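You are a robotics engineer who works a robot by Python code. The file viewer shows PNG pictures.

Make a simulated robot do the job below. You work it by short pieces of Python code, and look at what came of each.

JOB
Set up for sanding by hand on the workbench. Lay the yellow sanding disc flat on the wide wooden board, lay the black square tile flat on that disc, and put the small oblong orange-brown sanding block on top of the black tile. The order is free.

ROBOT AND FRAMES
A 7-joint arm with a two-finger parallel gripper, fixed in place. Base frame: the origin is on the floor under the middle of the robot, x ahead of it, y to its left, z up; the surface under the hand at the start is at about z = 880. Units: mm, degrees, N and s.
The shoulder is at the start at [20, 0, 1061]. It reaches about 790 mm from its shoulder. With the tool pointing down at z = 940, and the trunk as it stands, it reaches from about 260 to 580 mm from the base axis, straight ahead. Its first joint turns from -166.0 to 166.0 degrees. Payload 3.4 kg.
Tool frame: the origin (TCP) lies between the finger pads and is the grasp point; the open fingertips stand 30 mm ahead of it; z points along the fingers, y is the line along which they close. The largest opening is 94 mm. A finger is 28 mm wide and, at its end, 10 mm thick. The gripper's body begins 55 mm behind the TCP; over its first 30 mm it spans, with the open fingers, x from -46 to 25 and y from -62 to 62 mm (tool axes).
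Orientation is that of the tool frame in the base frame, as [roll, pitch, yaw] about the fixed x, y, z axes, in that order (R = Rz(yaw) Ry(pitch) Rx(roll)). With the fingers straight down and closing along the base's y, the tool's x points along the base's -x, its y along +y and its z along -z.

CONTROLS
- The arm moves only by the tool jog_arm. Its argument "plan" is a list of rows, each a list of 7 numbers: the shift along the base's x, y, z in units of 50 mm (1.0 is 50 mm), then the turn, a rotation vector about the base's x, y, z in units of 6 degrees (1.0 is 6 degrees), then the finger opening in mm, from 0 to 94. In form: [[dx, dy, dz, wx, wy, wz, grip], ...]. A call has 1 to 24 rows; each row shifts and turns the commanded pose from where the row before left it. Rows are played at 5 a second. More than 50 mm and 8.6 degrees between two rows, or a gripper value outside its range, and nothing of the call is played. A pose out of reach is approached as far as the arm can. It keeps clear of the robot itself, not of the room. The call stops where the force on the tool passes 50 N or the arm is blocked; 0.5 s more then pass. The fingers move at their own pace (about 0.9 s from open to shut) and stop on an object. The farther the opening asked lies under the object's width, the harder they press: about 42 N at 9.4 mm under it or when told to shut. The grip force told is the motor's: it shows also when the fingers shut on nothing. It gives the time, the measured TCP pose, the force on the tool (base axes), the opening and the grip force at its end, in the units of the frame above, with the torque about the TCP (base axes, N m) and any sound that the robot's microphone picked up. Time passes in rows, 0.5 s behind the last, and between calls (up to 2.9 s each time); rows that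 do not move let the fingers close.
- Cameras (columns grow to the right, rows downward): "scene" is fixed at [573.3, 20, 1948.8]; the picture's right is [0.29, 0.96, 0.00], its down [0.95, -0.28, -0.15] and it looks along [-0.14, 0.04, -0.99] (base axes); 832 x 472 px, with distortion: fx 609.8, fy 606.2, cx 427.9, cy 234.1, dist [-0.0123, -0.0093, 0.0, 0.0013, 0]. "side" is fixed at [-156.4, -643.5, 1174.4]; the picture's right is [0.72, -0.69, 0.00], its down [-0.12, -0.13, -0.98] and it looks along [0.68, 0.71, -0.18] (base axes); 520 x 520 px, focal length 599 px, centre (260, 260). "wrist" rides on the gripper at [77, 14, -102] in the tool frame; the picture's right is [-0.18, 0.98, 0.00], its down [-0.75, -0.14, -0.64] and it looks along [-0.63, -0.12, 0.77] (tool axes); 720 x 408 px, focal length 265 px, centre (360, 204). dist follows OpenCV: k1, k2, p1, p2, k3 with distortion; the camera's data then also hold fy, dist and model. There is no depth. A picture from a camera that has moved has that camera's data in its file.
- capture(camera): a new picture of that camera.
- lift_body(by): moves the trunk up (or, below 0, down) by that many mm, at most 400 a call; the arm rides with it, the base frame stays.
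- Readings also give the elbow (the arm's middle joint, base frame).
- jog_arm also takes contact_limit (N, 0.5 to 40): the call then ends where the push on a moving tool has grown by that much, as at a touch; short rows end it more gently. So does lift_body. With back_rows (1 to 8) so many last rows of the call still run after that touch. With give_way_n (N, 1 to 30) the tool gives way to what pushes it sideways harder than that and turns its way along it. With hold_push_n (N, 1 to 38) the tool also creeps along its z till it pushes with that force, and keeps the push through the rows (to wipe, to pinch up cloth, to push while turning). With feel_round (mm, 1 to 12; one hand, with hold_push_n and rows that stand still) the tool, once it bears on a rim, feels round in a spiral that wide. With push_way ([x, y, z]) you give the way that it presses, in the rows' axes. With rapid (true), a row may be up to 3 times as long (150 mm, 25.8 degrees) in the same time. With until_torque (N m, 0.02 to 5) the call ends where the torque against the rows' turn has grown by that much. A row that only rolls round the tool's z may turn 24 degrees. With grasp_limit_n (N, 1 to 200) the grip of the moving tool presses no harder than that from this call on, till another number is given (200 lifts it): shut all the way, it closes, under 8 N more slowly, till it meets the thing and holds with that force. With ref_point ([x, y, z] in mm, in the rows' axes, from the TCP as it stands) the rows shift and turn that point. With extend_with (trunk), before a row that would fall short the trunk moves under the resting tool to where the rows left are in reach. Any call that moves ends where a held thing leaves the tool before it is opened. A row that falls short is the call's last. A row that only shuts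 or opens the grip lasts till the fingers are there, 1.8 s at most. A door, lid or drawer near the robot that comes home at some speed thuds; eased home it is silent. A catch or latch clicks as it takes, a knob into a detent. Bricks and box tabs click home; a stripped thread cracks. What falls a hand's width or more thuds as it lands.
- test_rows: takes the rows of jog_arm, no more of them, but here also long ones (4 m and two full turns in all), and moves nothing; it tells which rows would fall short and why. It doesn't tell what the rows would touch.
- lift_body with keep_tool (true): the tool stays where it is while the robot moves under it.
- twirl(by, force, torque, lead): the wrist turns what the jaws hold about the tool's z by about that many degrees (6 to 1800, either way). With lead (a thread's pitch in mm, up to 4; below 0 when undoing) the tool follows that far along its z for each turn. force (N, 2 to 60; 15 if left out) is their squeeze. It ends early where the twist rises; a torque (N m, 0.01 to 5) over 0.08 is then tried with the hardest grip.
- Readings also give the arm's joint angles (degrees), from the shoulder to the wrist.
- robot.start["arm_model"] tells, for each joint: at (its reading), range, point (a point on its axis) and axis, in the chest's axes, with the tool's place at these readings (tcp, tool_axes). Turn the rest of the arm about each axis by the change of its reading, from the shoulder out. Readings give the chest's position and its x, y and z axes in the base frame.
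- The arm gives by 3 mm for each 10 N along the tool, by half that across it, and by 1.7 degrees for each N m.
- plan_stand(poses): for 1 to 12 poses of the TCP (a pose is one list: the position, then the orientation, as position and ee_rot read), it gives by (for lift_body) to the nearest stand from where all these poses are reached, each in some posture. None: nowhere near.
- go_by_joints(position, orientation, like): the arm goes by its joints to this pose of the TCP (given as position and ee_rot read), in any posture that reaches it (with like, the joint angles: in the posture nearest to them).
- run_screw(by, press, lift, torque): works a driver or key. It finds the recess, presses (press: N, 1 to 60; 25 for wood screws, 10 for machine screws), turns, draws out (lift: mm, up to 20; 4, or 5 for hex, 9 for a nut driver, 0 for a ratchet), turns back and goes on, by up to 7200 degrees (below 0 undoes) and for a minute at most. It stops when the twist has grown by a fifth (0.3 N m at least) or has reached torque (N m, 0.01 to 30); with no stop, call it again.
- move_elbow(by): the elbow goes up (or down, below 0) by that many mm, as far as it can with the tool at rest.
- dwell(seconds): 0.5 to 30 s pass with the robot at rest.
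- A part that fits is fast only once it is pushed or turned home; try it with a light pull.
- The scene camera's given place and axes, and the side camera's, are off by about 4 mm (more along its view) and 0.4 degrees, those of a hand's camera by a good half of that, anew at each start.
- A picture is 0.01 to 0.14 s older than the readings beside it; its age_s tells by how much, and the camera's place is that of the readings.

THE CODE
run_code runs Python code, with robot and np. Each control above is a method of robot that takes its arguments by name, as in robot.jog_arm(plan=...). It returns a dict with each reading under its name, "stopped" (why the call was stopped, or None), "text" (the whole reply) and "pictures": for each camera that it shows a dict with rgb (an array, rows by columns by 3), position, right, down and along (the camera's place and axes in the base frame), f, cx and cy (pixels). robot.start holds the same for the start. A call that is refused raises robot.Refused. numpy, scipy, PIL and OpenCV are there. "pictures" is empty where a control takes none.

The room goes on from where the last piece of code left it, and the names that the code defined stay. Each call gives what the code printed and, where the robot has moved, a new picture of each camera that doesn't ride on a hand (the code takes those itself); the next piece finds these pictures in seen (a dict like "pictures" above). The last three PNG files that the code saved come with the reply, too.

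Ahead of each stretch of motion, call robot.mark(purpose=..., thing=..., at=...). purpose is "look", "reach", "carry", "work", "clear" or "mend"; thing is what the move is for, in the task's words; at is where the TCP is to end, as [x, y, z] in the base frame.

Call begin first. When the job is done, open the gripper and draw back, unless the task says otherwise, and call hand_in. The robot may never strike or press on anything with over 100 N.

Request:
begin()

```text
The code runs in /workdir/runs/start0.
time: 0.0
position: [329.2, -180.0, 1167.9]
ee_rot: [-180.0, -0.1, -180.0]
ft_force: [-0.2, 0.3, -0.2]
moment: [0.0, -0.02, -0.01]
width: 94.2
grip_force: 0.0
joint angles: [29.0, 11.5, -3.0, 85.2, -5.1, 83.3, -26.8]
elbow: [103.6, -49.0, 1372.6]
trunk travel left (down, up): [-180.0, 206.0]
chest position: [1.4, -0.2, 1060.0]
chest axes: [[1.0, 0.0, -0.001], [0.0, 1.0, -0.0002], [0.001, 0.0002, 1.0]]
at 0 s; pictures: scene, side
```

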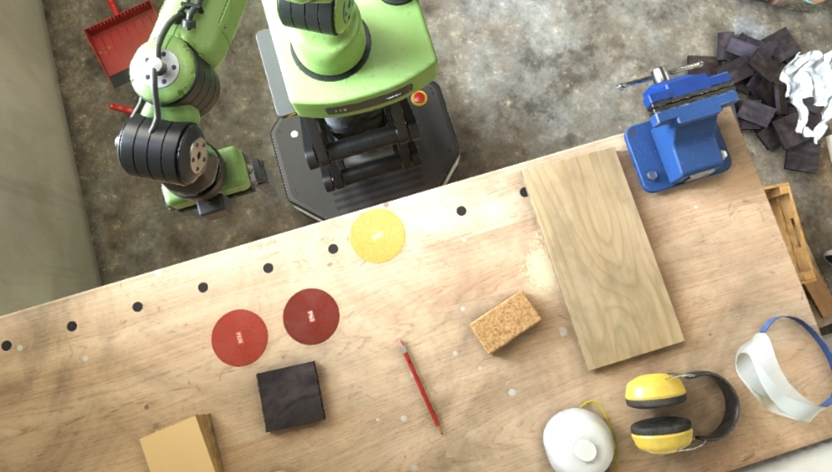

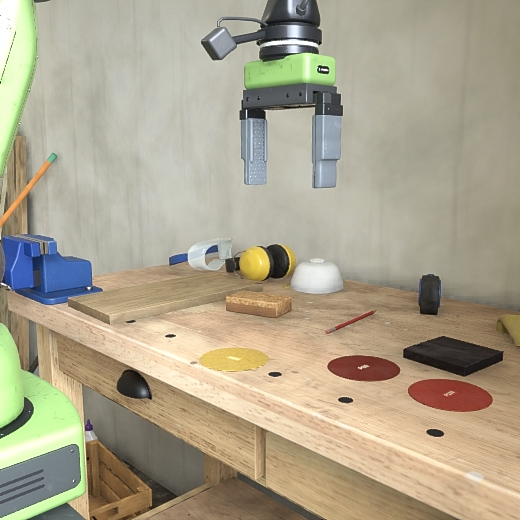

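```python
import numpy as np, cv2
from PIL import Image
print(robot.start.keys())
print(robot.start['text'])
print(robot.start['arm_model'])
P=robot.start['pictures']
for k,v in P.items():
    print(k,{a:b for a,b in v.items() if a!='rgb'})
w=robot.capture(camera='wrist')
print(w['text'])
W=w['pictures']['wrist']
print({a:b for a,b in W.items() if a!='rgb'})
Image.fromarray(W['rgb']).resize((1440,816),Image.LANCZOS).save('w.png')
Image.fromarray(P['scene']['rgb']).resize((1664,944),Image.LANCZOS).save('sc.png')
Image.fromarray(P['side']['rgb']).crop((0,200,520,520)).resize((1560,960),Image.LANCZOS).save('si.png')
```

```text
dict_keys(['stopped', 'text', 'time', 'position', 'ee_rot', 'ft_force', 'moment', 'width', 'grip_force', 'joint angles', 'elbow', 'trunk travel left (down, up)', 'chest position', 'chest axes', 'pictures', 'arm_model'])
time: 0.0
position: [329.2, -180.0, 1167.9]
ee_rot: [-180.0, -0.1, -180.0]
ft_force: [-0.2, 0.3, -0.2]
moment: [0.0, -0.02, -0.01]
width: 94.2
grip_force: 0.0
joint angles: [29.0, 11.5, -3.0, 85.2, -5.1, 83.3, -26.8]
elbow: [103.6, -49.0, 1372.6]
trunk travel left (down, up): [-180.0, 206.0]
chest position: [1.4, -0.2, 1060.0]
chest axes: [[1.0, 0.0, -0.001], [0.0, 1.0, -0.0002], [0.001, 0.0002, 1.0]]
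{'at': [28.97, 11.47, -3.01, 85.2, -5.14, 83.32, -26.8], 'range': [[-164.0, 164.0], [-84.0, 118.0], [-147.0, 147.0], [2.0, 147.0], [-84.0, 84.0], [-115.0, 115.0], [-172.0, 172.0]], 'point': [[19.1, -0.2, -153.5], [18.9, -0.2, 0.8], [35.6, -9.5, 95.4], [103.2, -49.2, 309.5], [262.9, -148.5, 322.4], [326.5, -180.6, 314.1], [326.6, -180.6, 244.1]], 'axis': [[0.001, 0.0002, -1.0], [0.4843, 0.8749, 0.0007], [0.1729, -0.0965, 0.9802], [0.5286, 0.8488, -0.0097], [-0.1028, 0.0526, -0.9933], [0.4509, 0.8926, 0.0006], [0.001, 0.0002, -1.0]], 'slides': [False, False, False, False, False, False, False], 'tcp': [326.7, -180.6, 109.1], 'tool_axes': [[-1.0, 0.0001, -0.001], [0.0001, 1.0, 0.0002], [0.001, 0.0002, -1.0]]}
scene {'position': array([ 573.3,   20. , 1948.8]), 'right': array([0.2863, 0.9581, 0.    ]), 'down': array([ 0.9477, -0.2832, -0.1473]), 'along': array([-0.1411,  0.0422, -0.9891]), 'f': 609.8, 'cx': 427.9, 'cy': 234.1, 'fy': 606.2, 'dist': array([-0.0123, -0.0093,  0.    ,  0.0013,  0.    ]), 'model': 'radial', 'age_s': 0.102}
wrist {'position': array([ 251.5, -165.5, 1271.1]), 'right': array([ 1.848e-01,  9.828e-01, -1.000e-04]), 'down': array([ 0.7537, -0.1416,  0.6418]), 'along': array([ 0.6307, -0.1187, -0.7669]), 'f': 265.4, 'cx': 360.0, 'cy': 204.0, 'age_s': 0.106}
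side {'position': array([-156.4, -643.5, 1174.4]), 'right': array([ 0.7208, -0.6931,  0.    ]), 'down': array([-0.1224, -0.1273, -0.9843]), 'along': array([ 0.6822,  0.7095, -0.1766]), 'f': 599.0, 'cx': 260.0, 'cy': 260.0, 'age_s': 0.109}
taken
{'position': array([ 251.5, -165.5, 1271.1]), 'right': array([ 1.848e-01,  9.828e-01, -1.000e-04]), 'down': array([ 0.7537, -0.1416,  0.6418]), 'along': array([ 0.6307, -0.1187, -0.7669]), 'f': 265.4, 'cx': 360.0, 'cy': 204.0, 'age_s': 0.106}
at 0 s; pictures: w.png, sc.png, si.png
```

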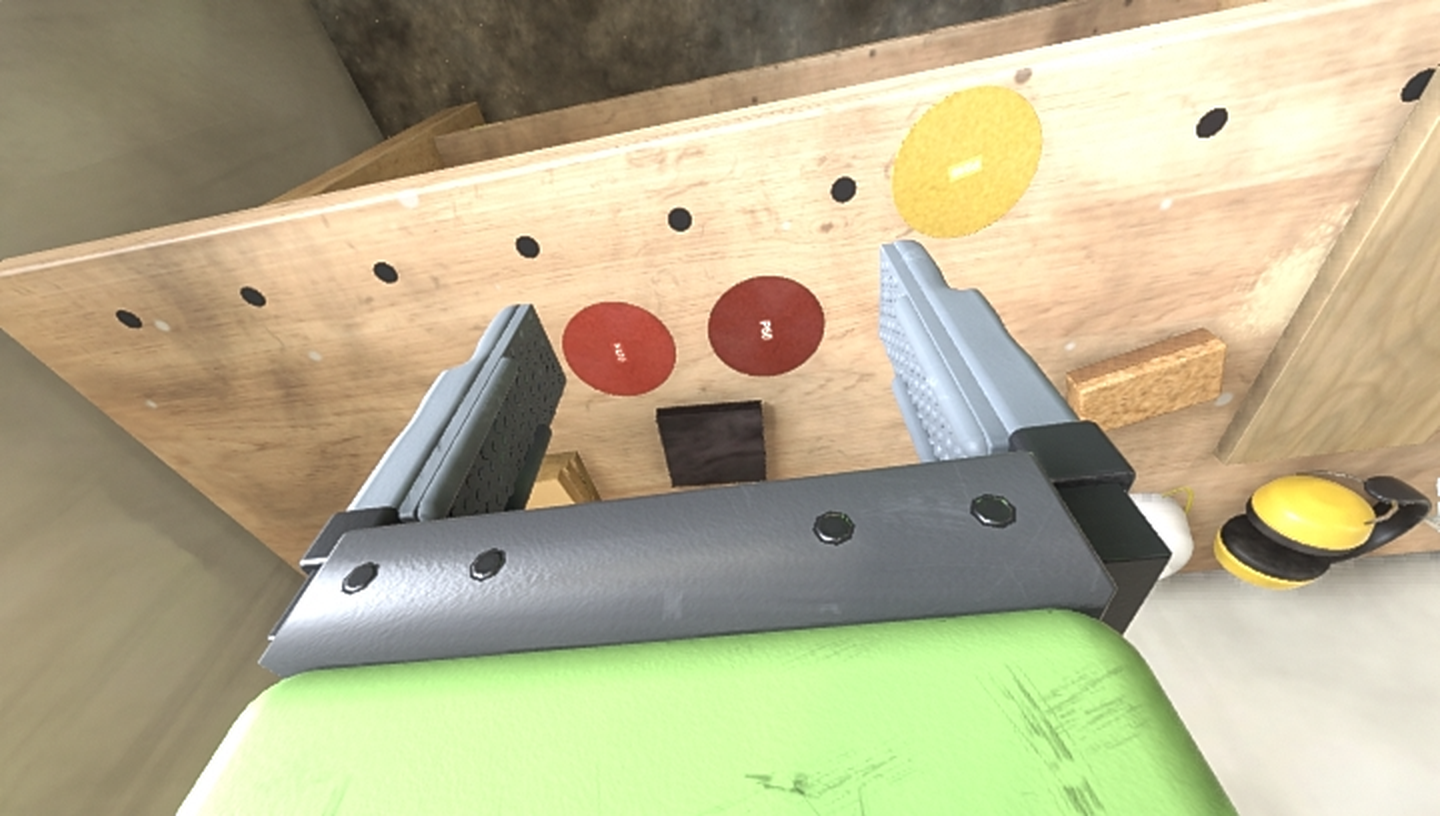

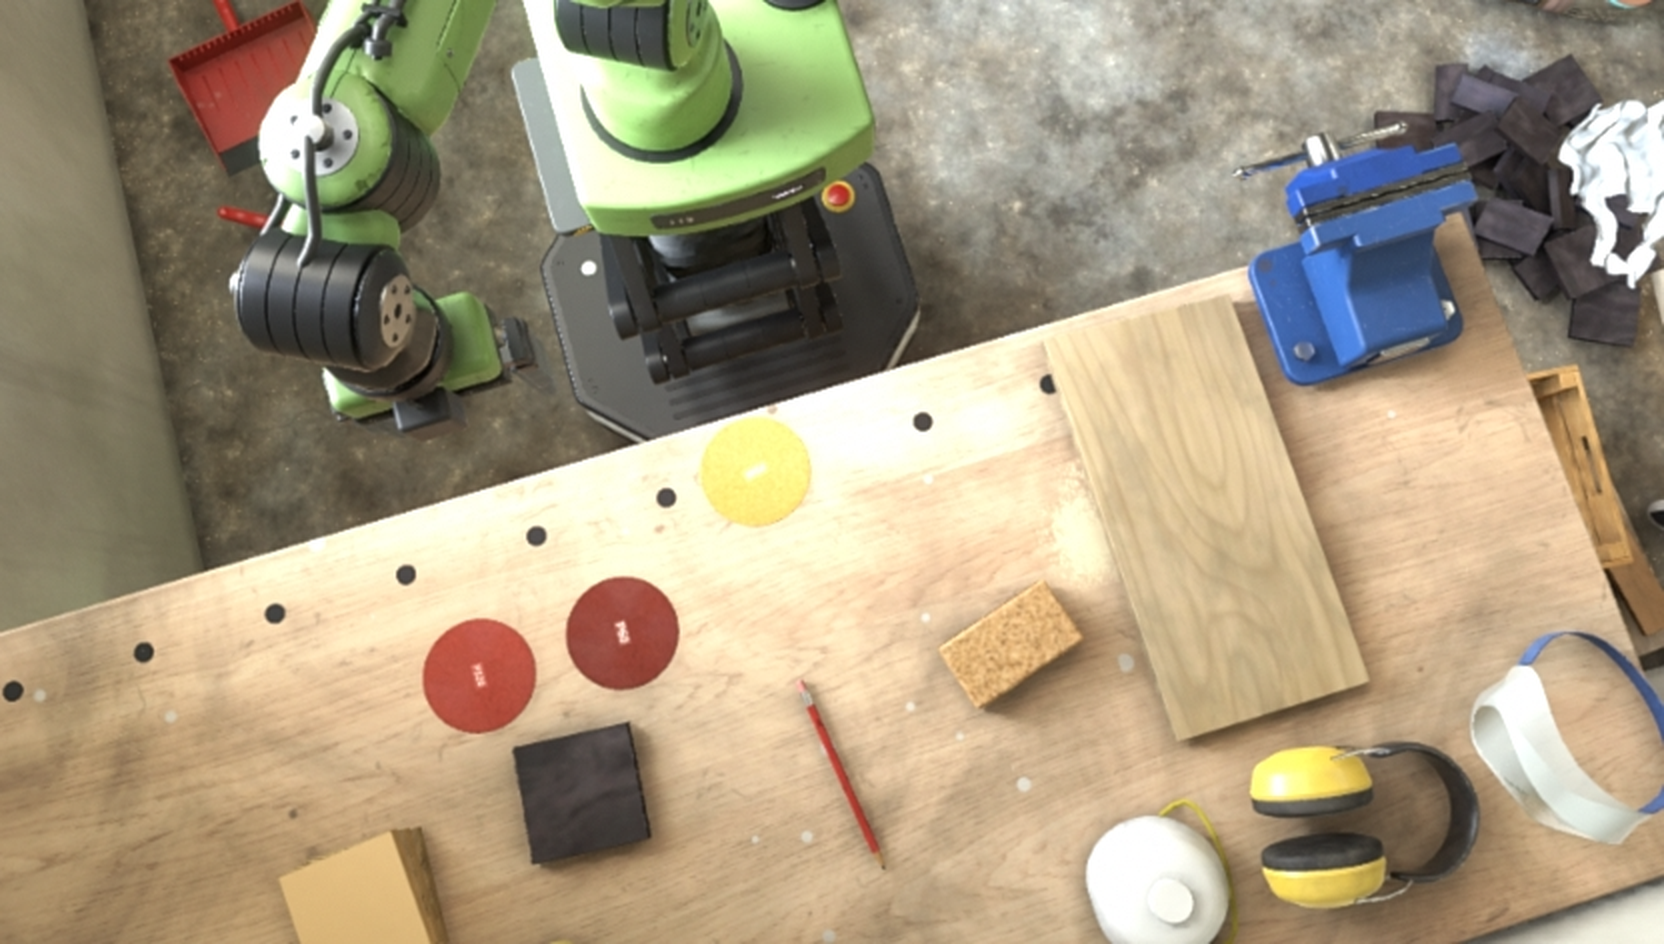

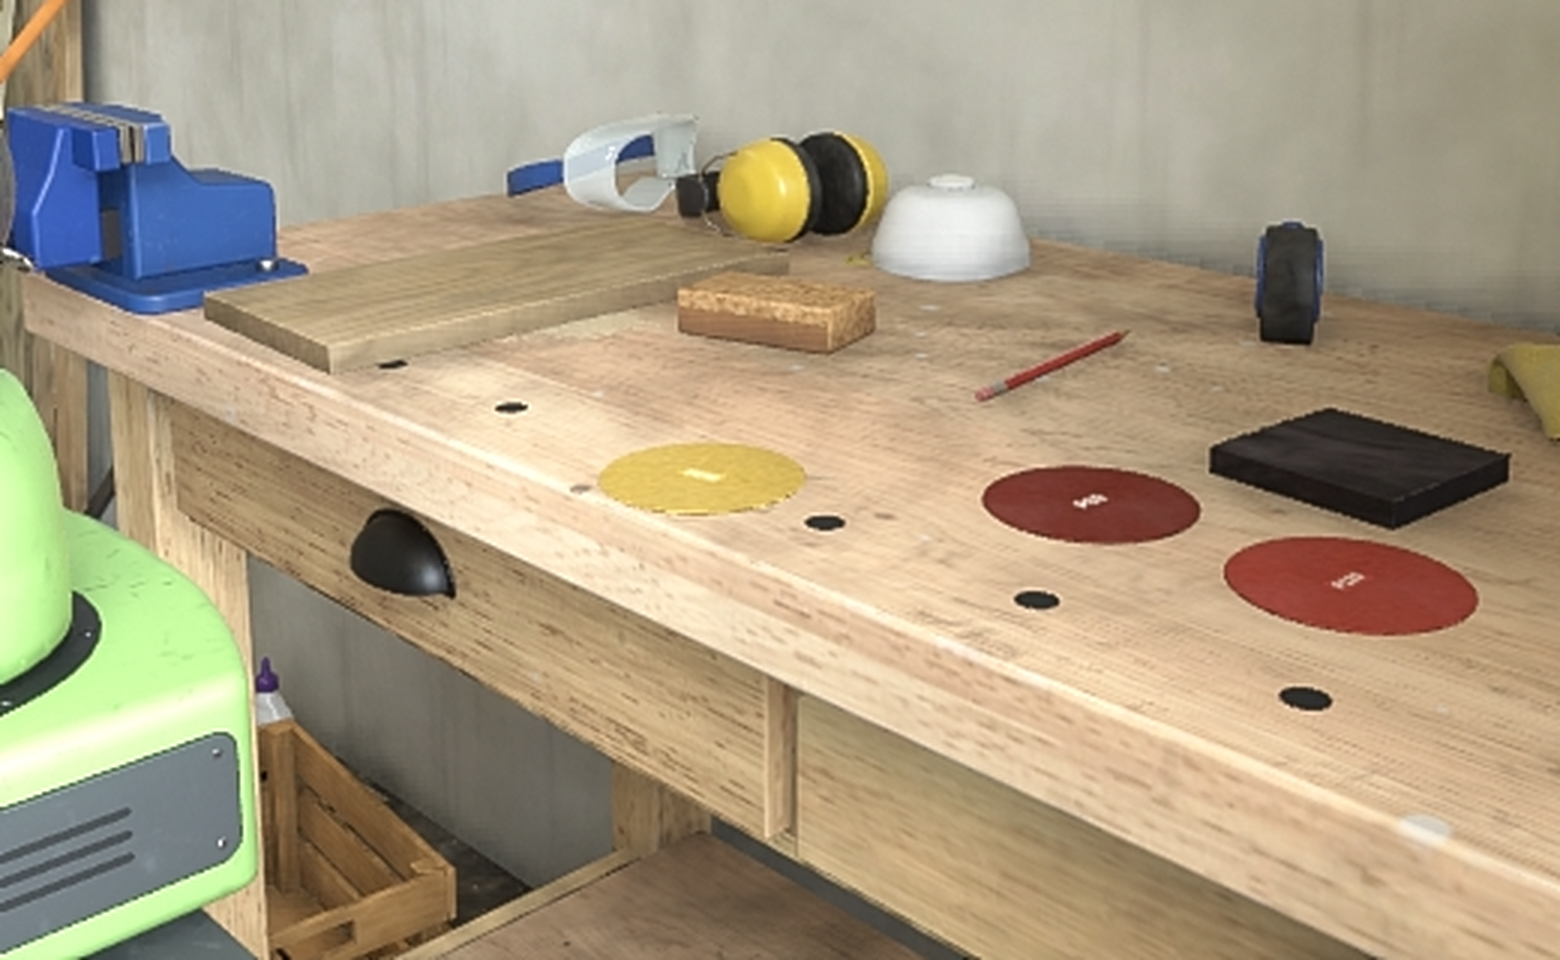

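```python
def ray(c,u,v):
    fx=c['f']; fy=c.get('fy',fx)
    if 'dist' in c:
        K=np.array([[fx,0,c['cx']],[0,fy,c['cy']],[0,0,1]])
        x,y=cv2.undistortPoints(np.array([[[u,v]]],float),K,np.array(c['dist'],float))[0,0]
    else:
        x=(u-c['cx'])/fx; y=(v-c['cy'])/fy
    d=np.array(c['along'])+x*np.array(c['right'])+y*np.array(c['down'])
    return np.array(c['position'],float), d/np.linalg.norm(d)
def onz(c,u,v,z):
    o,d=ray(c,u,v); return o+d*(z-o[2])/d[2]
def proj(c,p):
    q=np.array(p,float)-c['position']
    z=q@c['along']; x=q@c['right']/z; y=q@c['down']/z
    fx=c['f']; fy=c.get('fy',fx)
    if 'dist' in c:
        k1,k2,p1,p2,k3=c['dist']; r2=x*x+y*y; s=1+k1*r2+k2*r2*r2+k3*r2**3
        x,y=x*s+2*p1*x*y+p2*(r2+2*x*x), y*s+p1*(r2+2*y*y)+2*p2*x*y
    return np.array([c['cx']+fx*x,c['cy']+fy*y])
def tri(obs):
    A=np.zeros((3,3));b=np.zeros(3)
    rs=[ray(*o) for o in obs]
    for o,d in rs:
        M=np.eye(3)-np.outer(d,d);A+=M;b+=M@o
    p=np.linalg.solve(A,b)
    return p,[round(float(np.linalg.norm(np.cross(p-o,d))),1) for o,d in rs]
def avg(cam,n=6):
    ps=[robot.capture(camera=cam)['pictures'][cam] for i in range(n)]
    c=dict(ps[-1]); c['rgb']=np.mean([p['rgb'].astype(float) for p in ps],0).round().astype(np.uint8); return c
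def crop(c,box,s,name):
    im=Image.fromarray(c['rgb']).crop(box); im=im.resize((im.width*s,im.height*s),Image.BICUBIC); im.save(name); return im
np.set_printoptions(precision=1,suppress=True)
S0=avg('scene');D0=avg('side');W0=avg('wrist')
holes=[((666,497),(825,522),(843,189)),((536,536),(1036,600),(679,219)),((406,574),(1305,698),(527,246)),((922,421),(511,407),(1211,122))]
for a,b,c in holes:
    o=[(S0,a[0]/2,a[1]/2),(D0,b[0]/3,b[1]/3+200),(W0,c[0]/2,c[1]/2)]
    print(tri(o),[onz(*x,880) for x in o])
crop(S0,(330,190,430,280),10,'a.png');crop(S0,(240,345,340,445),10,'b.png');crop(D0,(390,320,520,390),10,'c.png')
```

```text
(array([ 393.7, -101.7,  877.2]), [3.6, 1.8, 3.5]) [array([ 397.6, -102.5,  880. ]), array([ 391.2, -103.2,  880. ]), array([ 388.9, -102. ,  880. ])]
(array([ 393.8, -222. ,  876.7]), [4.0, 2.2, 4.2]) [array([ 398.4, -221.5,  880. ]), array([ 391.1, -222.9,  880. ]), array([ 388.3, -222.2,  880. ])]
(array([ 393.4, -342. ,  876.7]), [4.3, 2.3, 5.3]) [array([ 398.2, -339.6,  880. ]), array([ 392. , -342.7,  880. ]), array([ 387. , -341.3,  880. ])]
(array([392.9, 137.4, 879. ]), [4.6, 1.5, 3.1]) [array([396.7, 134.4, 880. ]), array([390.3, 136.4, 880. ]), array([390.5, 139.1, 880. ])]
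at 0 s; pictures: a.png, b.png, c.png
```

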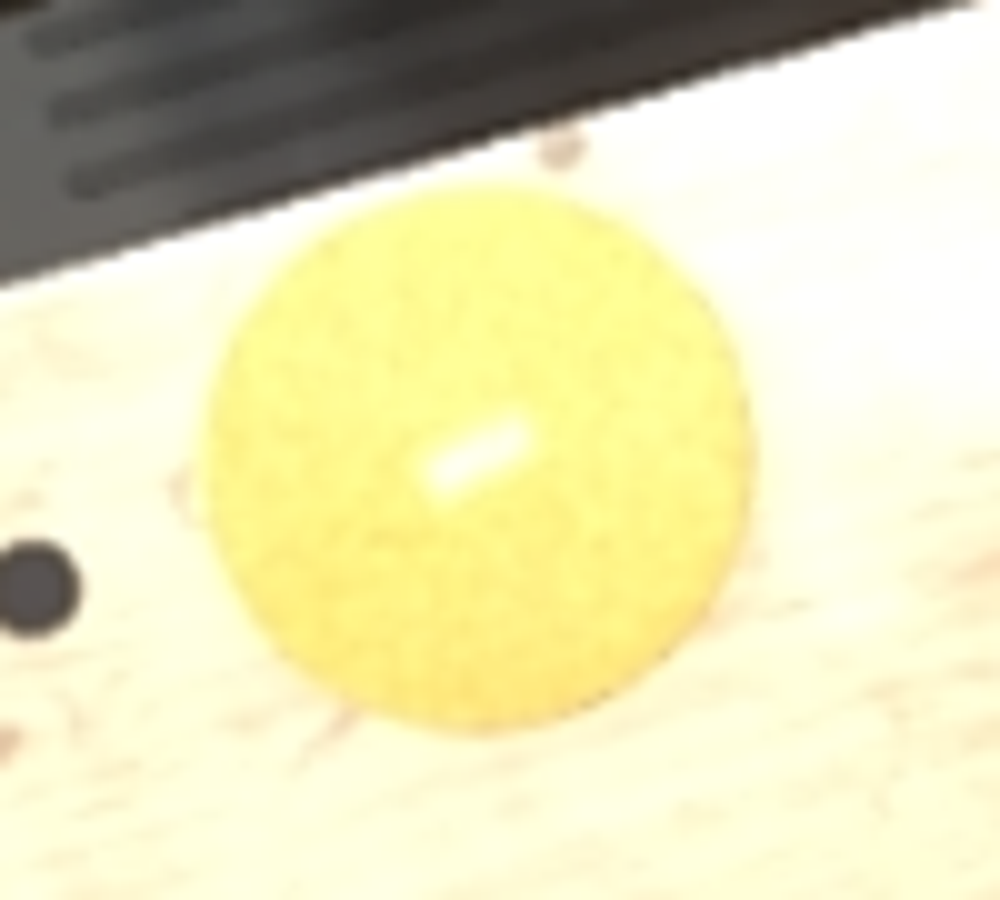

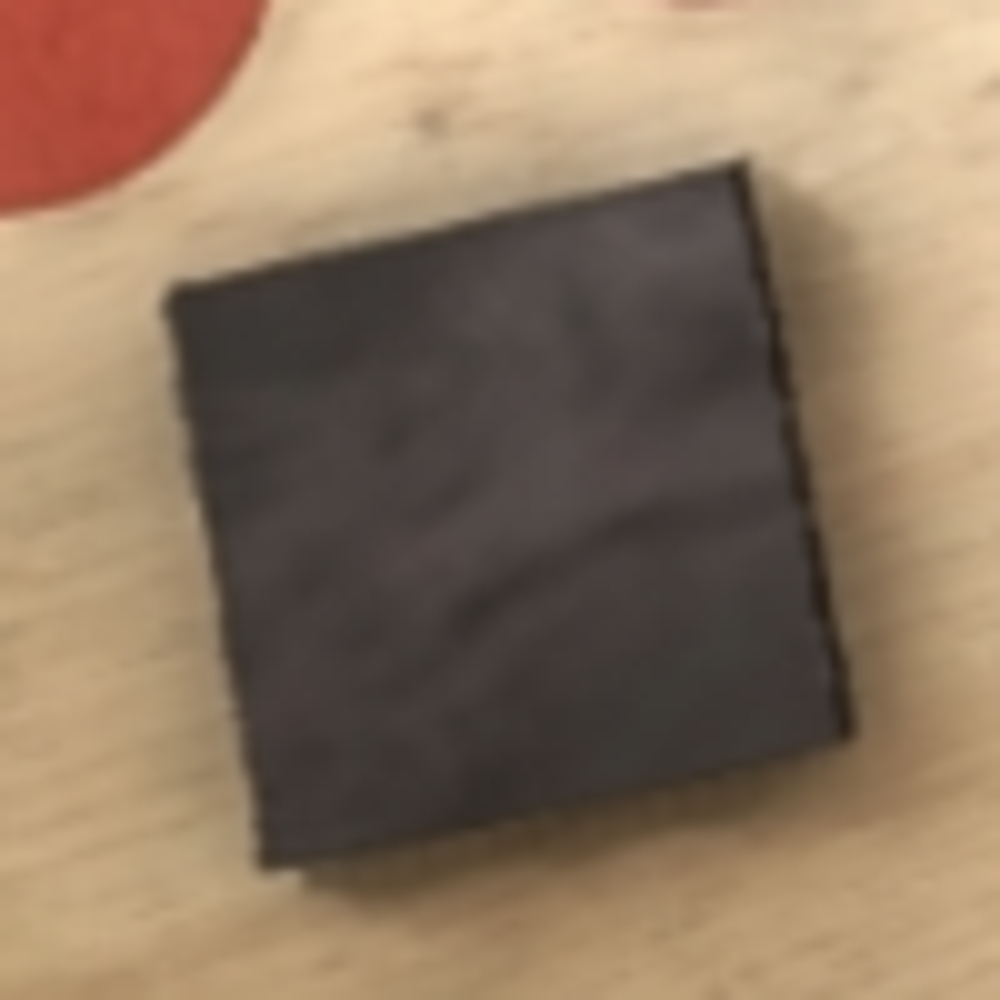

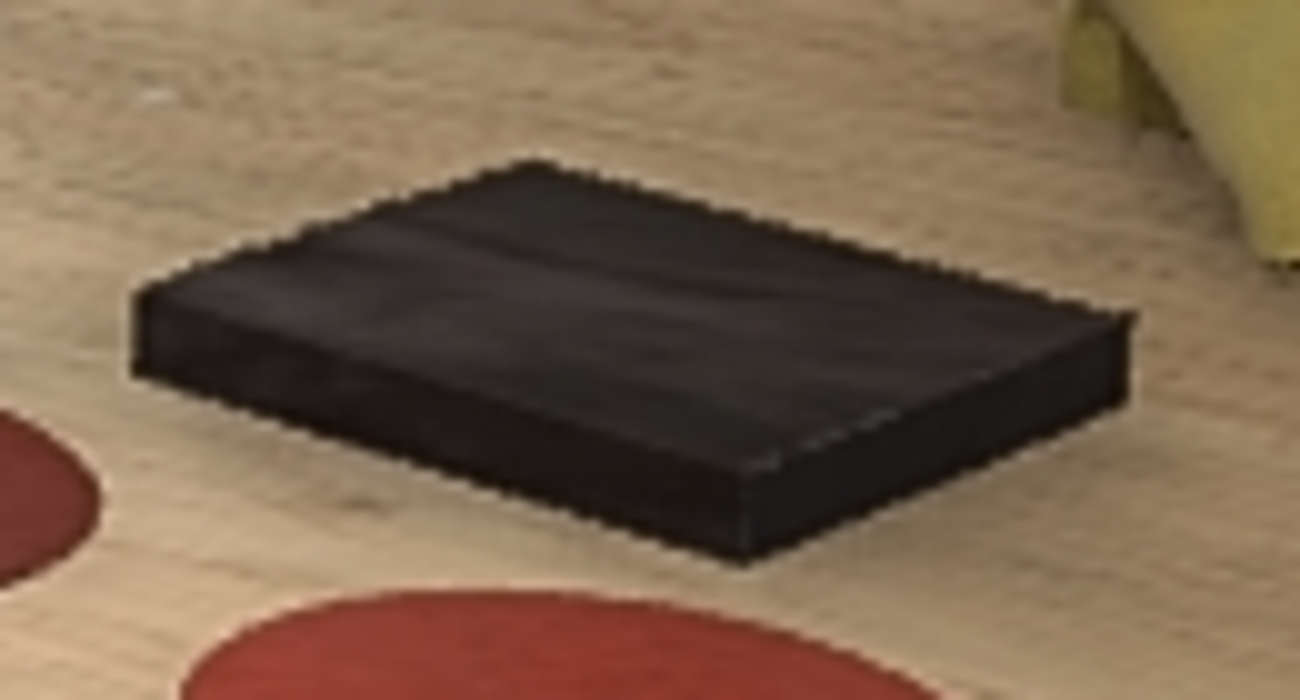

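```python
def cp(box,s,u,v): return (box[0]+u/s,box[1]+v/s)
bx=(240,345)
tile=[onz(S0,*cp(bx,10,*p),894) for p in [(168,292),(735,160),(840,738),(258,868)]]
print('tile',tile,[np.linalg.norm(tile[i]-tile[i-1]) for i in range(4)],np.mean(tile,0))
bx=(390,320)
for t,b in [((135,292),(135,378)),((745,472),(745,567)),((1133,315),(1130,402))]:
    pb=onz(D0,*cp(bx,10,*b),880); o,d=ray(D0,*cp(bx,10,*t)); k=np.linalg.norm((pb-o)[:2])/np.linalg.norm(d[:2]); print(pb,o+k*d)
bx=(330,190)
dd=[onz(S0,*cp(bx,10,*p),881) for p in [(203,460),(757,460),(480,185),(480,738)]]
print('disc',dd,np.linalg.norm(dd[0]-dd[1]),np.linalg.norm(dd[2]-dd[3]),np.mean(dd,0))
print('edge',[onz(S0,*cp(bx,10,*p),880) for p in [(0,290),(975,0)]],[onz(S0,u/2,v/2,880) for u,v in [(0,633),(1240,266)]])
print('edge wrist',[onz(W0,u/2,v/2,880) for u,v in [(0,272),(720,122),(1200,22)]])
print('red',[onz(S0,u/2,v/2,881) for u,v in [(479,676),(622,632),(423,676),(536,676)]])
print('board',[onz(S0,u/2,v/2,898) for u,v in [(1045,341),(1231,296),(1368,682),(1180,740)]])
print('block',[onz(S0,u/2,v/2,908) for u,v in [(940,649),(1043,581),(1083,638),(979,707)]])
print('pencil',[onz(S0,u/2,v/2,884) for u,v in [(800,681),(884,868)]])
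for t,b in [((329,347),(329,373)),((205,294),(205,319)),((830,314),(830,352)),((679,290),(679,332)),((875,292),(875,333))]:
    pb=onz(D0,b[0]/3,b[1]/3+200,880); o,d=ray(D0,t[0]/3,t[1]/3+200); k=np.linalg.norm((pb-o)[:2])/np.linalg.norm(d[:2]); print(pb,o+k*d)
print('vise',[onz(S0,u/2,v/2,890) for u,v in [(1250,260),(1295,385),(1462,335)]])
print('box',[onz(S0,u/2,v/2,880) for u,v in [(420,828),(445,940)]])
print('mask',onz(S0,1157/2,885/2,900),'ear',onz(S0,1310/2,780/2,920))
crop(D0,(190,0,370,200),5,'a.png');crop(D0,(180,335,300,390),12,'b.png');crop(S0,(90,0,480,240),4,'c.png')
```

```text
tile [array([ 571.1, -282.1,  894. ]), array([ 577.2, -184. ,  894. ]), array([ 674.6, -192.2,  894. ]), array([ 667.4, -291.3,  894. ])] [np.float64(96.71548499949094), np.float64(98.29868977183727), np.float64(97.75944880469767), np.float64(99.43118770867822)] [ 622.6 -237.4  894. ]
[ 572.3 -187.3  880. ] [ 572.  -186.9  893. ]
[ 566.4 -285.4  880. ] [ 566.1 -284.7  893.2]
[ 666.7 -292.4  880. ] [ 666.6 -291.9  893. ]
disc [array([384.9, -67.1, 881. ]), array([413. ,  26.9, 881. ]), array([351.1,  -6.4, 881. ]), array([446.7, -33.7, 881. ])] 98.11833070373567 99.51351132238023 [398.9 -20.1 881. ]
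edge [array([344.7, -93.6, 880. ]), array([343.6,  87.9, 880. ])] [array([ 346.5, -696.9,  880. ]), array([341.6, 453.7, 880. ])]
edge wrist [array([ 330., -760.,  880.]), array([ 330.4, -180.4,  880. ]), array([330.7, 111.3, 880. ])]
red [array([ 502.8, -299.3,  881. ]), array([ 501.5, -170.6,  881. ]), array([ 488.9, -346. ,  881. ]), array([ 516.9, -251.9,  881. ])]
board [array([361.6, 258. , 898. ]), array([369.6, 429.5, 898. ]), array([725.2, 428.9, 898. ]), array([725.1, 260. , 898. ])]
block [array([593.9,  88. , 908. ]), array([564., 189., 908.]), array([619.7, 206.6, 908. ]), array([649.5, 105. , 908. ])]
pencil [array([586.1, -34. , 884. ]), array([756.4, -10. , 884. ])]
[352.6 263.5 880. ] [353.2 263.2 895.5]
[358.6 429.8 880. ] [359.4 429.4 896.6]
[594.3  93.6 880. ] [594.2  93.7 903.7]
[558.9 192.2 880. ] [559.1 192.1 907.2]
[646.2 104.9 880. ] [646.  105.1 906.5]
vise [array([341. , 460.2, 890. ]), array([461.8, 460. , 890. ]), array([461.3, 619.1, 890. ])]
box [array([ 613.1, -379.6,  880. ]), array([ 708.6, -381.5,  880. ])]
mask [831.6 203.1 900. ] ear [783.5 347.  920. ]
at 0 s; pictures: a.png, b.png, c.png
```

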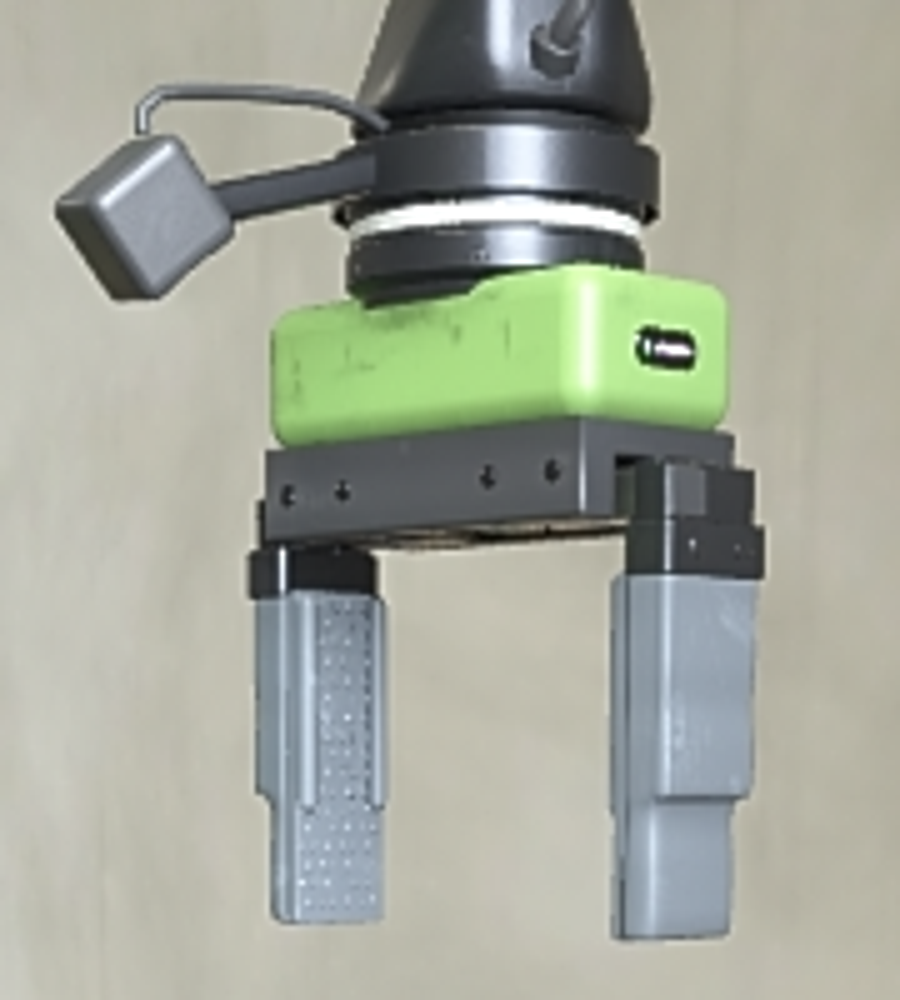

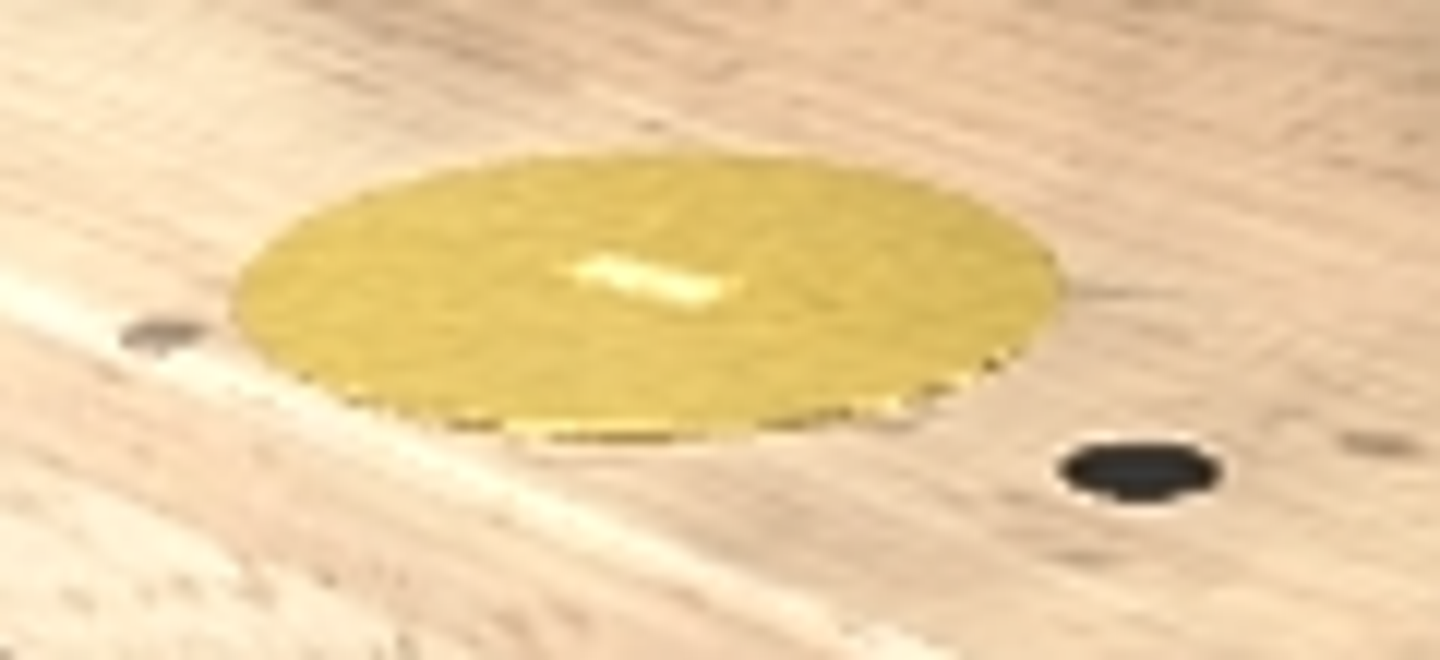

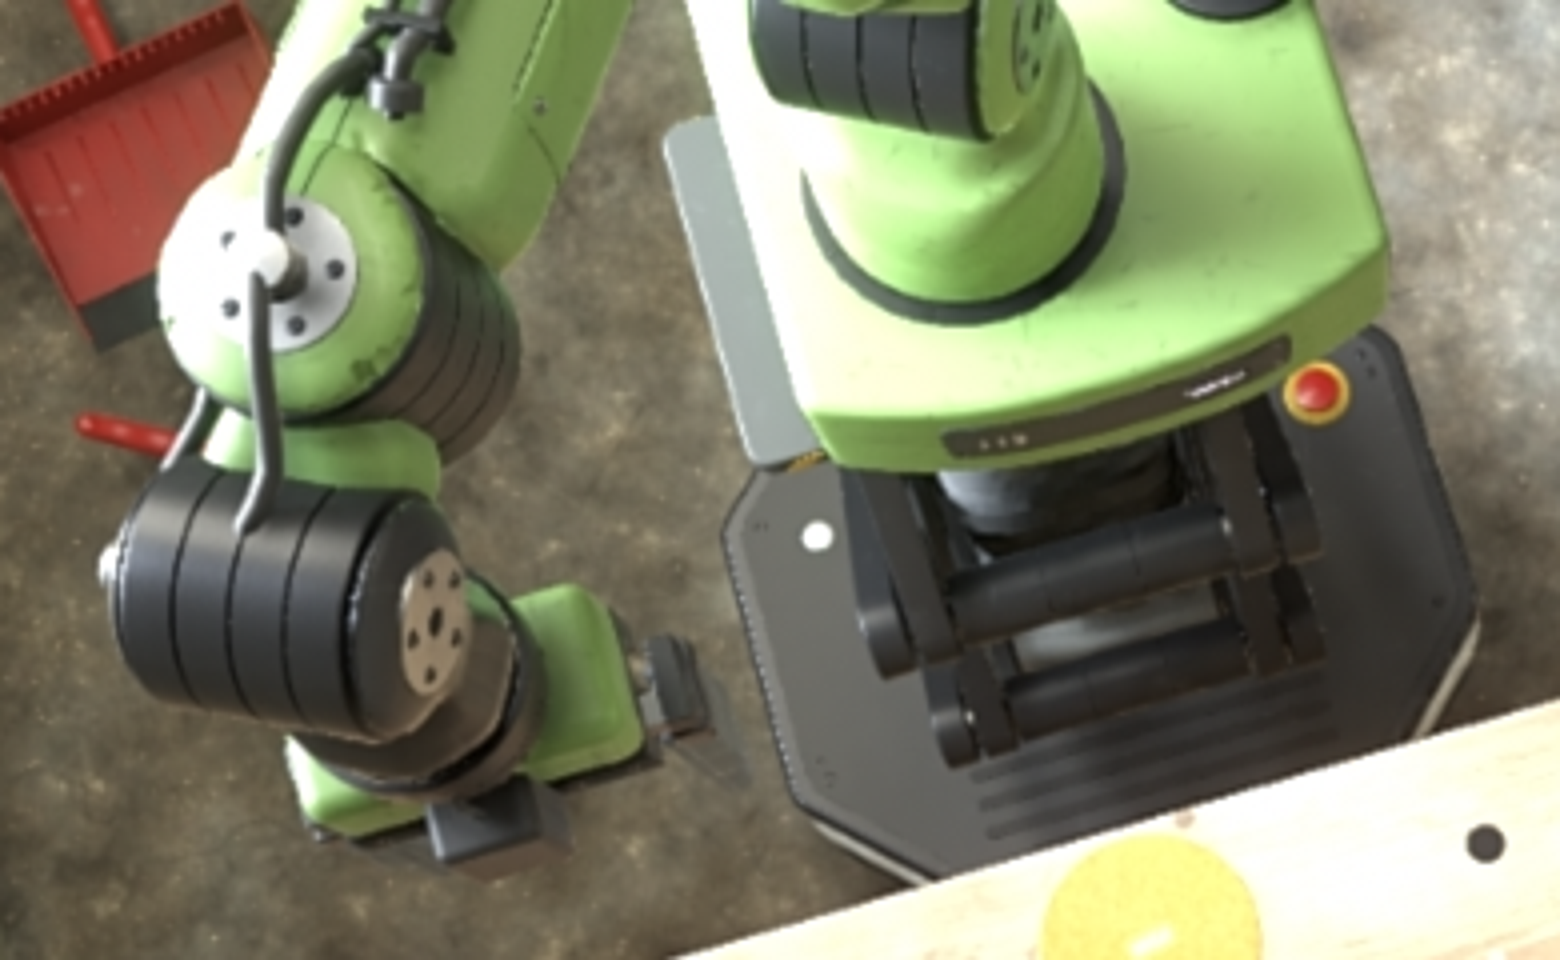

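```python
from scipy.spatial.transform import Rotation as Rot, Slerp
from scipy.optimize import least_squares
AM=robot.start['arm_model']; CH=np.array(robot.start['chest position'])
q0=np.array(AM['at']); RG=np.array(AM['range'])
def fk(q):
    R=np.eye(3); t=np.zeros(3); pts=[]
    for i in range(7):
        p=np.array(AM['point'][i]); a=np.array(AM['axis'][i]); a=a/np.linalg.norm(a)
        pts.append(R@p+t+CH)
        Ri=Rot.from_rotvec(a*np.radians(q[i]-q0[i])).as_matrix()
        t=t+R@(p-Ri@p); R=R@Ri
    return R@np.array(AM['tcp'])+t+CH, R@np.array(AM['tool_axes']).T, pts
def ik(p,R,seed):
    def f(q):
        a,B,_=fk(q); return np.r_[a-p,200*Rot.from_matrix(B@R.T).as_rotvec(),0.5*((q-RG.mean(1))/(RG[:,1]-RG[:,0])*2)**3]
    r=least_squares(f,np.clip(seed,RG[:,0]+1,RG[:,1]-1),bounds=(RG[:,0],RG[:,1])); return r.x,np.linalg.norm(r.fun[:6])
def RR(phi,p,s=1):
    phi,p=np.radians([phi,p])
    z=np.array([np.cos(p)*np.cos(phi),np.cos(p)*np.sin(phi),-np.sin(p)]); y=s*np.array([np.sin(p)*np.cos(phi),np.sin(p)*np.sin(phi),np.cos(p)])
    return np.c_[np.cross(y,z),y,z]
last=robot.start
def pose(r=None):
    r=r or last
    return np.array(r['position'],float),Rot.from_euler('xyz',r['ee_rot'],degrees=True).as_matrix()
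def longrows(wps):
    p,R=pose(); rows=[]
    for a,B,g in wps:
        a=np.array(a,float)
        rows.append([*((a-p)/50),*(np.degrees(Rot.from_matrix(B@R.T).as_rotvec())/6),g]); p,R=a,B
    return [[float(x) for x in r] for r in rows]
print('chest',[onz(S0,u,v,z) for z in (880,) for u,v in [(295,104),(436,59),(370,92)]])
for s in (1,-1):
  for phi,y in [(-45,-20),(-30,60),(-30,120),(-20,150),(0,345),(30,-120),(45,-20)]:
    R=RR(phi,0,s); p=np.array([352,y,881])-60*R[:,2]
    q,e=ik(p,R,q0); print(s,phi,y,q,round(e,1),fk(q)[2][3],fk(q)[2][5])
for s in (1,-1):
  for phi,y in [(-40,-20),(-30,60),(-30,120)]:
    Rd=RR(0,60,s); off=Rd@np.array([0,45*s,30]); R=RR(phi,0,s); p=np.array([352,y,881])-60*R[:,2]
    w=[(np.array([393,-20,900])-off,Rd,90),(np.array([352,y,881])-off,Rd,90),(p,R,30),(p+[0,0,40],R,0),([322,345,920],RR(0,0,s),0),([322,345,897],RR(0,0,s),0)]
    print(s,phi,y,robot.test_rows(plan=longrows(w))['text'])
```

```text
chest [array([118.5, -98.6, 880. ]), array([108.8, 174.4, 880. ]), array([135.8,  39.6, 880. ])]
1 -45 -20 [ 82.9 -84.  104.7 147.   -9.2  -5.5 172. ] 110.0 [  13.9  322.3 1085.8] [ 196.1  154.1 1012. ]
1 -30 60 [ 70.1 -84.  105.  147.   -8.8  -7.3 172. ] 109.0 [ -57.4  312.9 1085.5] [ 157.2  189.1 1011.2]
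1 -30 120 [-81.7  84.1  -6.1  99.9  84.   32.7 172. ] 72.1 [  70.5  319.3 1060.1] [164.5 326.2 874.1]
1 -20 150 [-84.4  82.5  -4.4 102.6  84.   27.1 172. ] 82.3 [  54.4  321.3 1069. ] [141.9 329.4 880. ]
1 0 345 [-93.6  82.9  -5.7  93.2  84.    7.6 172. ] 25.7 [   3.3  322.7 1066.7] [ 90.5 375.  884.7]
1 30 -120 [102.   85.7  25.3 126.4 -48.4  22.  -30.8] 0.0 [ -32.3 -319.7 1053.8] [ 122.5 -252.5  881. ]
1 45 -20 [ 89.8  86.1  24.1 130.7 -45.9  21.8 -35.7] 0.0 [  35.6 -323.6 1051.4] [ 164.6 -207.4  881. ]
-1 -45 -20 [-86.8  89.2 -23.4 136.9  45.2  14.2  42.9] 0.0 [  52.2  320.5 1033.7] [164.6 167.4 881. ]
-1 -30 60 [-99.4  89.6 -22.5 137.5  47.1  12.3  43.8] 0.0 [ -19.1  319.5 1031.4] [122.5 192.5 881. ]
-1 -30 120 [-102.    85.7  -25.4  126.2   48.4   22.2   30.6] 0.0 [ -32.5  318.8 1053.9] [122.5 252.5 881. ]
-1 -20 150 [-106.6   87.4  -24.8  130.1   49.9   14.7   34.6] 0.0 [ -58.1  313.2 1044.1] [103.  240.6 881. ]
-1 0 345 [-112.9   88.7  -34.3  106.9   51.7   12.9   12.9] 0.0 [ -87.1  304.1 1039.6] [ 87. 345. 881.]
-1 30 -120 [  81.6   84.1    6.1   99.9  -84.    32.7 -172. ] 72.6 [  71.  -320.1 1060. ] [ 164.9 -326.6  874. ]
-1 45 -20 [ 107.9  118.   104.8  147.    49.1    4.  -172. ] 91.8 [ -36.3 -285.   917.3] [ 169.4 -181.8  989. ]
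1 -40 -20 would fall short: row 1, 2, 3, 4, 5, 6 (row 1: joint 4 at its end (1 is at the shoulder); short by 40.0 mm and 13.0 degrees; the last pose is in reach with the trunk moved by -150.0 mm; with extend_with the robot looks for a place from which the rows are in reach)
1 -30 60 would fall short: row 1, 2, 3, 4, 5, 6 (row 1: joint 4 at its end (1 is at the shoulder); short by 40.0 mm and 13.0 degrees; the last pose is in reach with the trunk moved by -150.0 mm; with extend_with the robot looks for a place from which the rows are in reach)
1 -30 120 would fall short: row 1, 2, 3, 4, 5, 6 (row 1: joint 4 at its end (1 is at the shoulder); short by 40.0 mm and 13.0 degrees; the last pose is in reach with the trunk moved by -150.0 mm; with extend_with the robot looks for a place from which the rows are in reach)
-1 -40 -20 would fall short: row 1, 2, 3, 4, 5, 6 (row 1: joint 4 at its end (1 is at the shoulder); short by 46.0 mm and 14.0 degrees; another posture of the arm reaches the last pose; with extend_with the robot looks for a place from which the rows are in reach)
-1 -30 60 would fall short: row 1, 2, 3, 4, 5, 6 (row 1: joint 4 at its end (1 is at the shoulder); short by 46.0 mm and 14.0 degrees; another posture of the arm reaches the last pose; with extend_with the robot looks for a place from which the rows are in reach)
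-1 -30 120 would fall short: row 1, 2, 3, 4, 5, 6 (row 1: joint 4 at its end (1 is at the shoulder); short by 46.0 mm and 14.0 degrees; another posture of the arm reaches the last pose; with extend_with the robot looks for a place from which the rows are in reach)
at 0 s; pictures: scene, side
```

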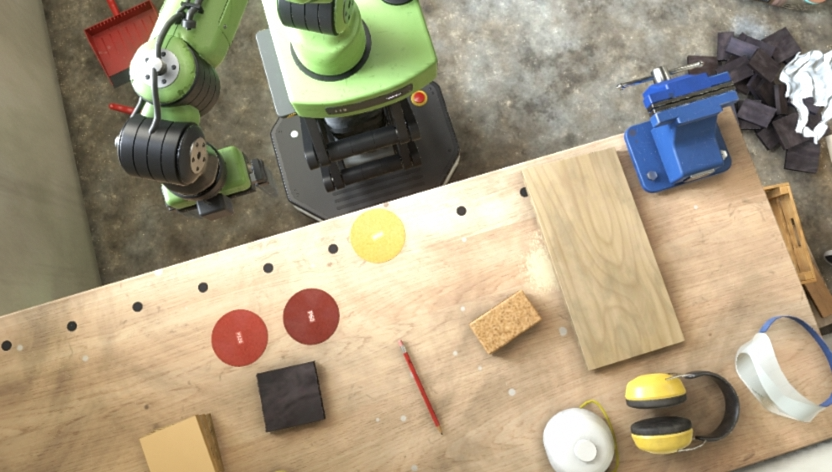

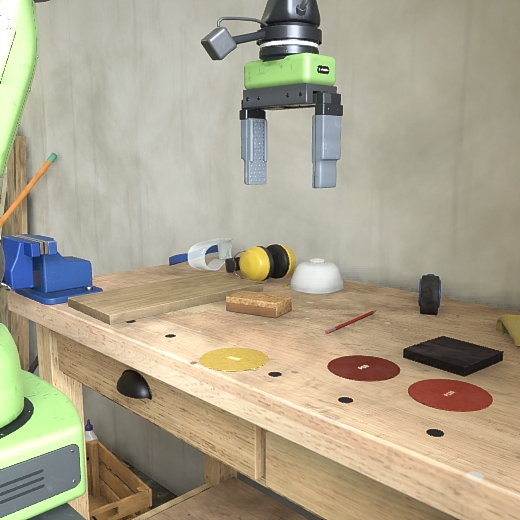

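```python
print('vise handle',[onz(S0,619,87,z) for z in (860,900,940)],[onz(S0,644,96,z) for z in (900,1000)])
for phi,y in [(-30,110),(-30,150),(-30,180),(-38,130)]:
    s=-1
    Rd=RR(phi,90,s); R=RR(phi,0,s); c=np.array([352,y,881]); p=c-60*R[:,2]
    w=[([411,-20,925],Rd,20),([411,-20,910],Rd,20),([370,y,910],Rd,20)]
    for pp,back,up in [(70,10,20),(45,40,25),(20,65,15),(0,68,0)]:
        Rk=RR(phi,pp,s); w.append((c-back*R[:,2]+[0,0,up]-30*Rk[:,2],Rk,20))
    w+=[(p,R,20),(p+[0,0,40],R,0),([322,345,920],RR(0,0,s),0),([322,345,897],RR(0,0,s),0),([295,345,897],RR(0,0,s),10),([320,345,945],RR(0,45,s),10),([390,345,927],RR(-20,90,s),10)]
    print(s,phi,y,robot.test_rows(plan=longrows(w))['text'])
def RT(az,tilt):
    # closing axis across az, fingers leaning outward along az
    return Rot.from_euler('z',az,degrees=True).as_matrix()@Rot.from_euler('y',-tilt,degrees=True).as_matrix()@RR(-90,90,-1)
for tilt in (15,20,25,30):
    R=RT(-21,tilt); p=np.array([619,-238,893])-R@np.array([14,0,30])
    print(tilt,R[:,2]*100,p,robot.test_rows(plan=longrows([(p,R,70)]))['text'],ik(p,R,q0))
```

```text
vise handle [array([251.7, 490. , 860. ]), array([263.5, 472.7, 900. ]), array([275.3, 455.4, 940. ])] [array([292.5, 510.3, 900. ]), array([ 319.3,  463.5, 1000. ])]
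-1 -30 110 would fall short: row 7, 8, 9, 10, 11, 12, 13 (row 7: the arm would meet the robot's body; short by 22.0 mm and 17.0 degrees; another posture of the arm reaches the last pose; with extend_with the robot looks for a place from which the rows are in reach)
-1 -30 150 would fall short: row 7, 8, 9, 10, 11, 12, 13 (row 7: the arm would meet the robot's body; short by 23.0 mm and 17.0 degrees; another posture of the arm reaches the last pose; with extend_with the robot looks for a place from which the rows are in reach)
-1 -30 180 would fall short: row 8, 9, 12 (row 8: the arm would meet the robot's body; short by 21.0 mm and 0.0 degrees; another posture of the arm reaches the last pose; with extend_with the robot looks for a place from which the rows are in reach)
-1 -38 130 would fall short: row 7, 8, 9, 10, 12 (row 7: the arm would meet the robot's body; short by 22.0 mm and 17.0 degrees; another posture of the arm reaches the last pose; with extend_with the robot looks for a place from which the rows are in reach)
15 [ 24.2  -9.3 -96.6] [ 624.4 -240.1  925.6] would fall short: row 1 (row 1: the arm is stretched; short by 26.0 mm and 2.0 degrees; no clear posture reaches the last pose from here; it does with the tool turned by [12.0, -27.0, 6.0] degrees about the base axes; with extend_with the robot looks for a place from which the rows are in reach) (array([21.7, 78.1,  0.2, 13.8,  0. , 70.8, -0.7]), np.float64(12.006984442900276))
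20 [ 31.9 -12.3 -94. ] [ 621.7 -239.   926. ] every row is in reach (array([21.8, 72.8,  0.2, 26. ,  0. , 61.3, -0.8]), np.float64(0.0045679268434309596))
25 [ 39.5 -15.1 -90.6] [ 619.  -238.   926.1] every row is in reach (array([21.9, 64.2,  0.3, 46.4, -0. , 44.4, -0.8]), np.float64(0.00020065194836887203))
30 [ 46.7 -17.9 -86.6] [ 616.3 -237.   926. ] every row is in reach (array([21.9, 59.8,  0.1, 58.1, -0.3, 32.1, -0.6]), np.float64(4.113090970408604e-05))
at 0 s; pictures: scene, side
```

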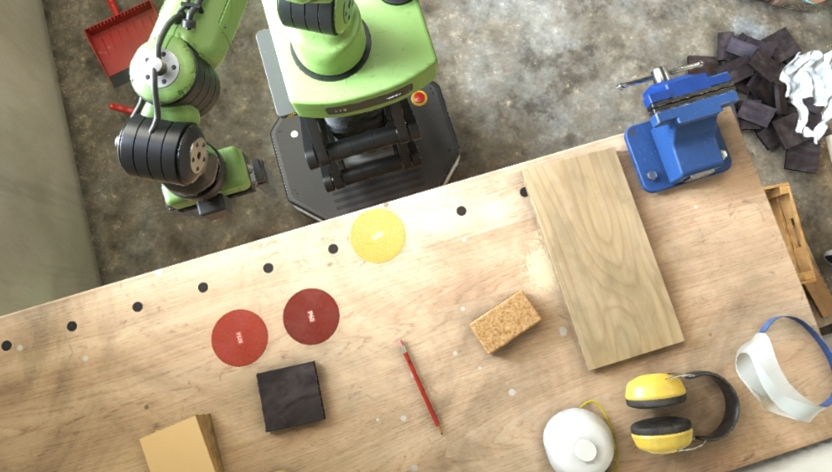

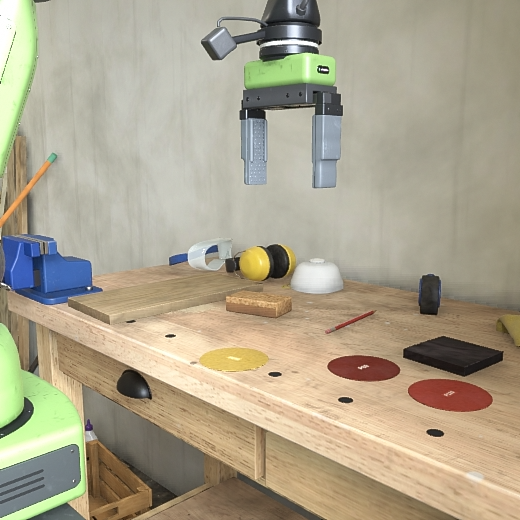

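```python
for phi,y in [(-35,180),(-40,160),(-40,180),(-45,150),(-45,180),(-50,150),(-35,195)]:
  for pb in (-20,):
    s=-1
    Rd=RR(phi,90,s); R=RR(phi,0,s); c=np.array([352,y,881]); p=c-60*R[:,2]
    w=[([411,-20,925],Rd,20),([411,-20,910],Rd,20),([370,y,910],Rd,20)]
    for pp,back,up in [(70,10,20),(45,40,25),(20,60,15),(0,60,0)]:
        Rk=RR(phi,pp,s); w.append((c-back*R[:,2]+[0,0,up]-30*Rk[:,2],Rk,20))
    Rb=RR(pb,0,s); tb=np.array([348,345,897])
    w+=[(p,R,20),(p+[0,0,40],R,0),(tb-30*Rb[:,2]+[0,0,20],Rb,0),(tb-30*Rb[:,2],Rb,0),(tb-60*Rb[:,2],Rb,10),([320,345,945],RR(pb,45,s),10),([390,345,927],RR(-40,90,s),10)]
    print(s,phi,y,robot.test_rows(plan=longrows(w))['text'])
def P6(p,R): return [float(x) for x in (*p,*Rot.from_matrix(R).as_euler('xyz',degrees=True))]
R=RR(-30,0,-1); Rt=RT(-21,27)
print(robot.plan_stand(poses=[P6(np.array([352,160,881])-95*R[:,2],R),P6([290,345,897],RR(0,0,-1)),P6([619,-238,926],Rt),P6([600,147,915],RT(15,10))])['text'])
```

```text
-1 -35 180 would fall short: row 12 (row 12: the arm would meet the robot's body; short by 28.0 mm and 0.0 degrees; another posture of the arm reaches the last pose; with extend_with the robot looks for a place from which the rows are in reach)
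-1 -40 160 would fall short: row 12 (row 12: the arm would meet the robot's body; short by 30.0 mm and 0.0 degrees; another posture of the arm reaches the last pose; with extend_with the robot looks for a place from which the rows are in reach)
-1 -40 180 would fall short: row 12 (row 12: the arm would meet the robot's body; short by 26.0 mm and 0.0 degrees; another posture of the arm reaches the last pose; with extend_with the robot looks for a place from which the rows are in reach)
-1 -45 150 would fall short: row 12 (row 12: the arm would meet the robot's body; short by 26.0 mm and 0.0 degrees; another posture of the arm reaches the last pose; with extend_with the robot looks for a place from which the rows are in reach)
-1 -45 180 would fall short: row 12 (row 12: the arm would meet the robot's body; short by 26.0 mm and 0.0 degrees; another posture of the arm reaches the last pose; with extend_with the robot looks for a place from which the rows are in reach)
-1 -50 150 would fall short: row 12 (row 12: the arm would meet the robot's body; short by 25.0 mm and 0.0 degrees; another posture of the arm reaches the last pose; with extend_with the robot looks for a place from which the rows are in reach)
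-1 -35 195 would fall short: row 12 (row 12: the arm would meet the robot's body; short by 25.0 mm and 0.0 degrees; another posture of the arm reaches the last pose; with extend_with the robot looks for a place from which the rows are in reach)
by: None
at 0 s; pictures: scene, side
```

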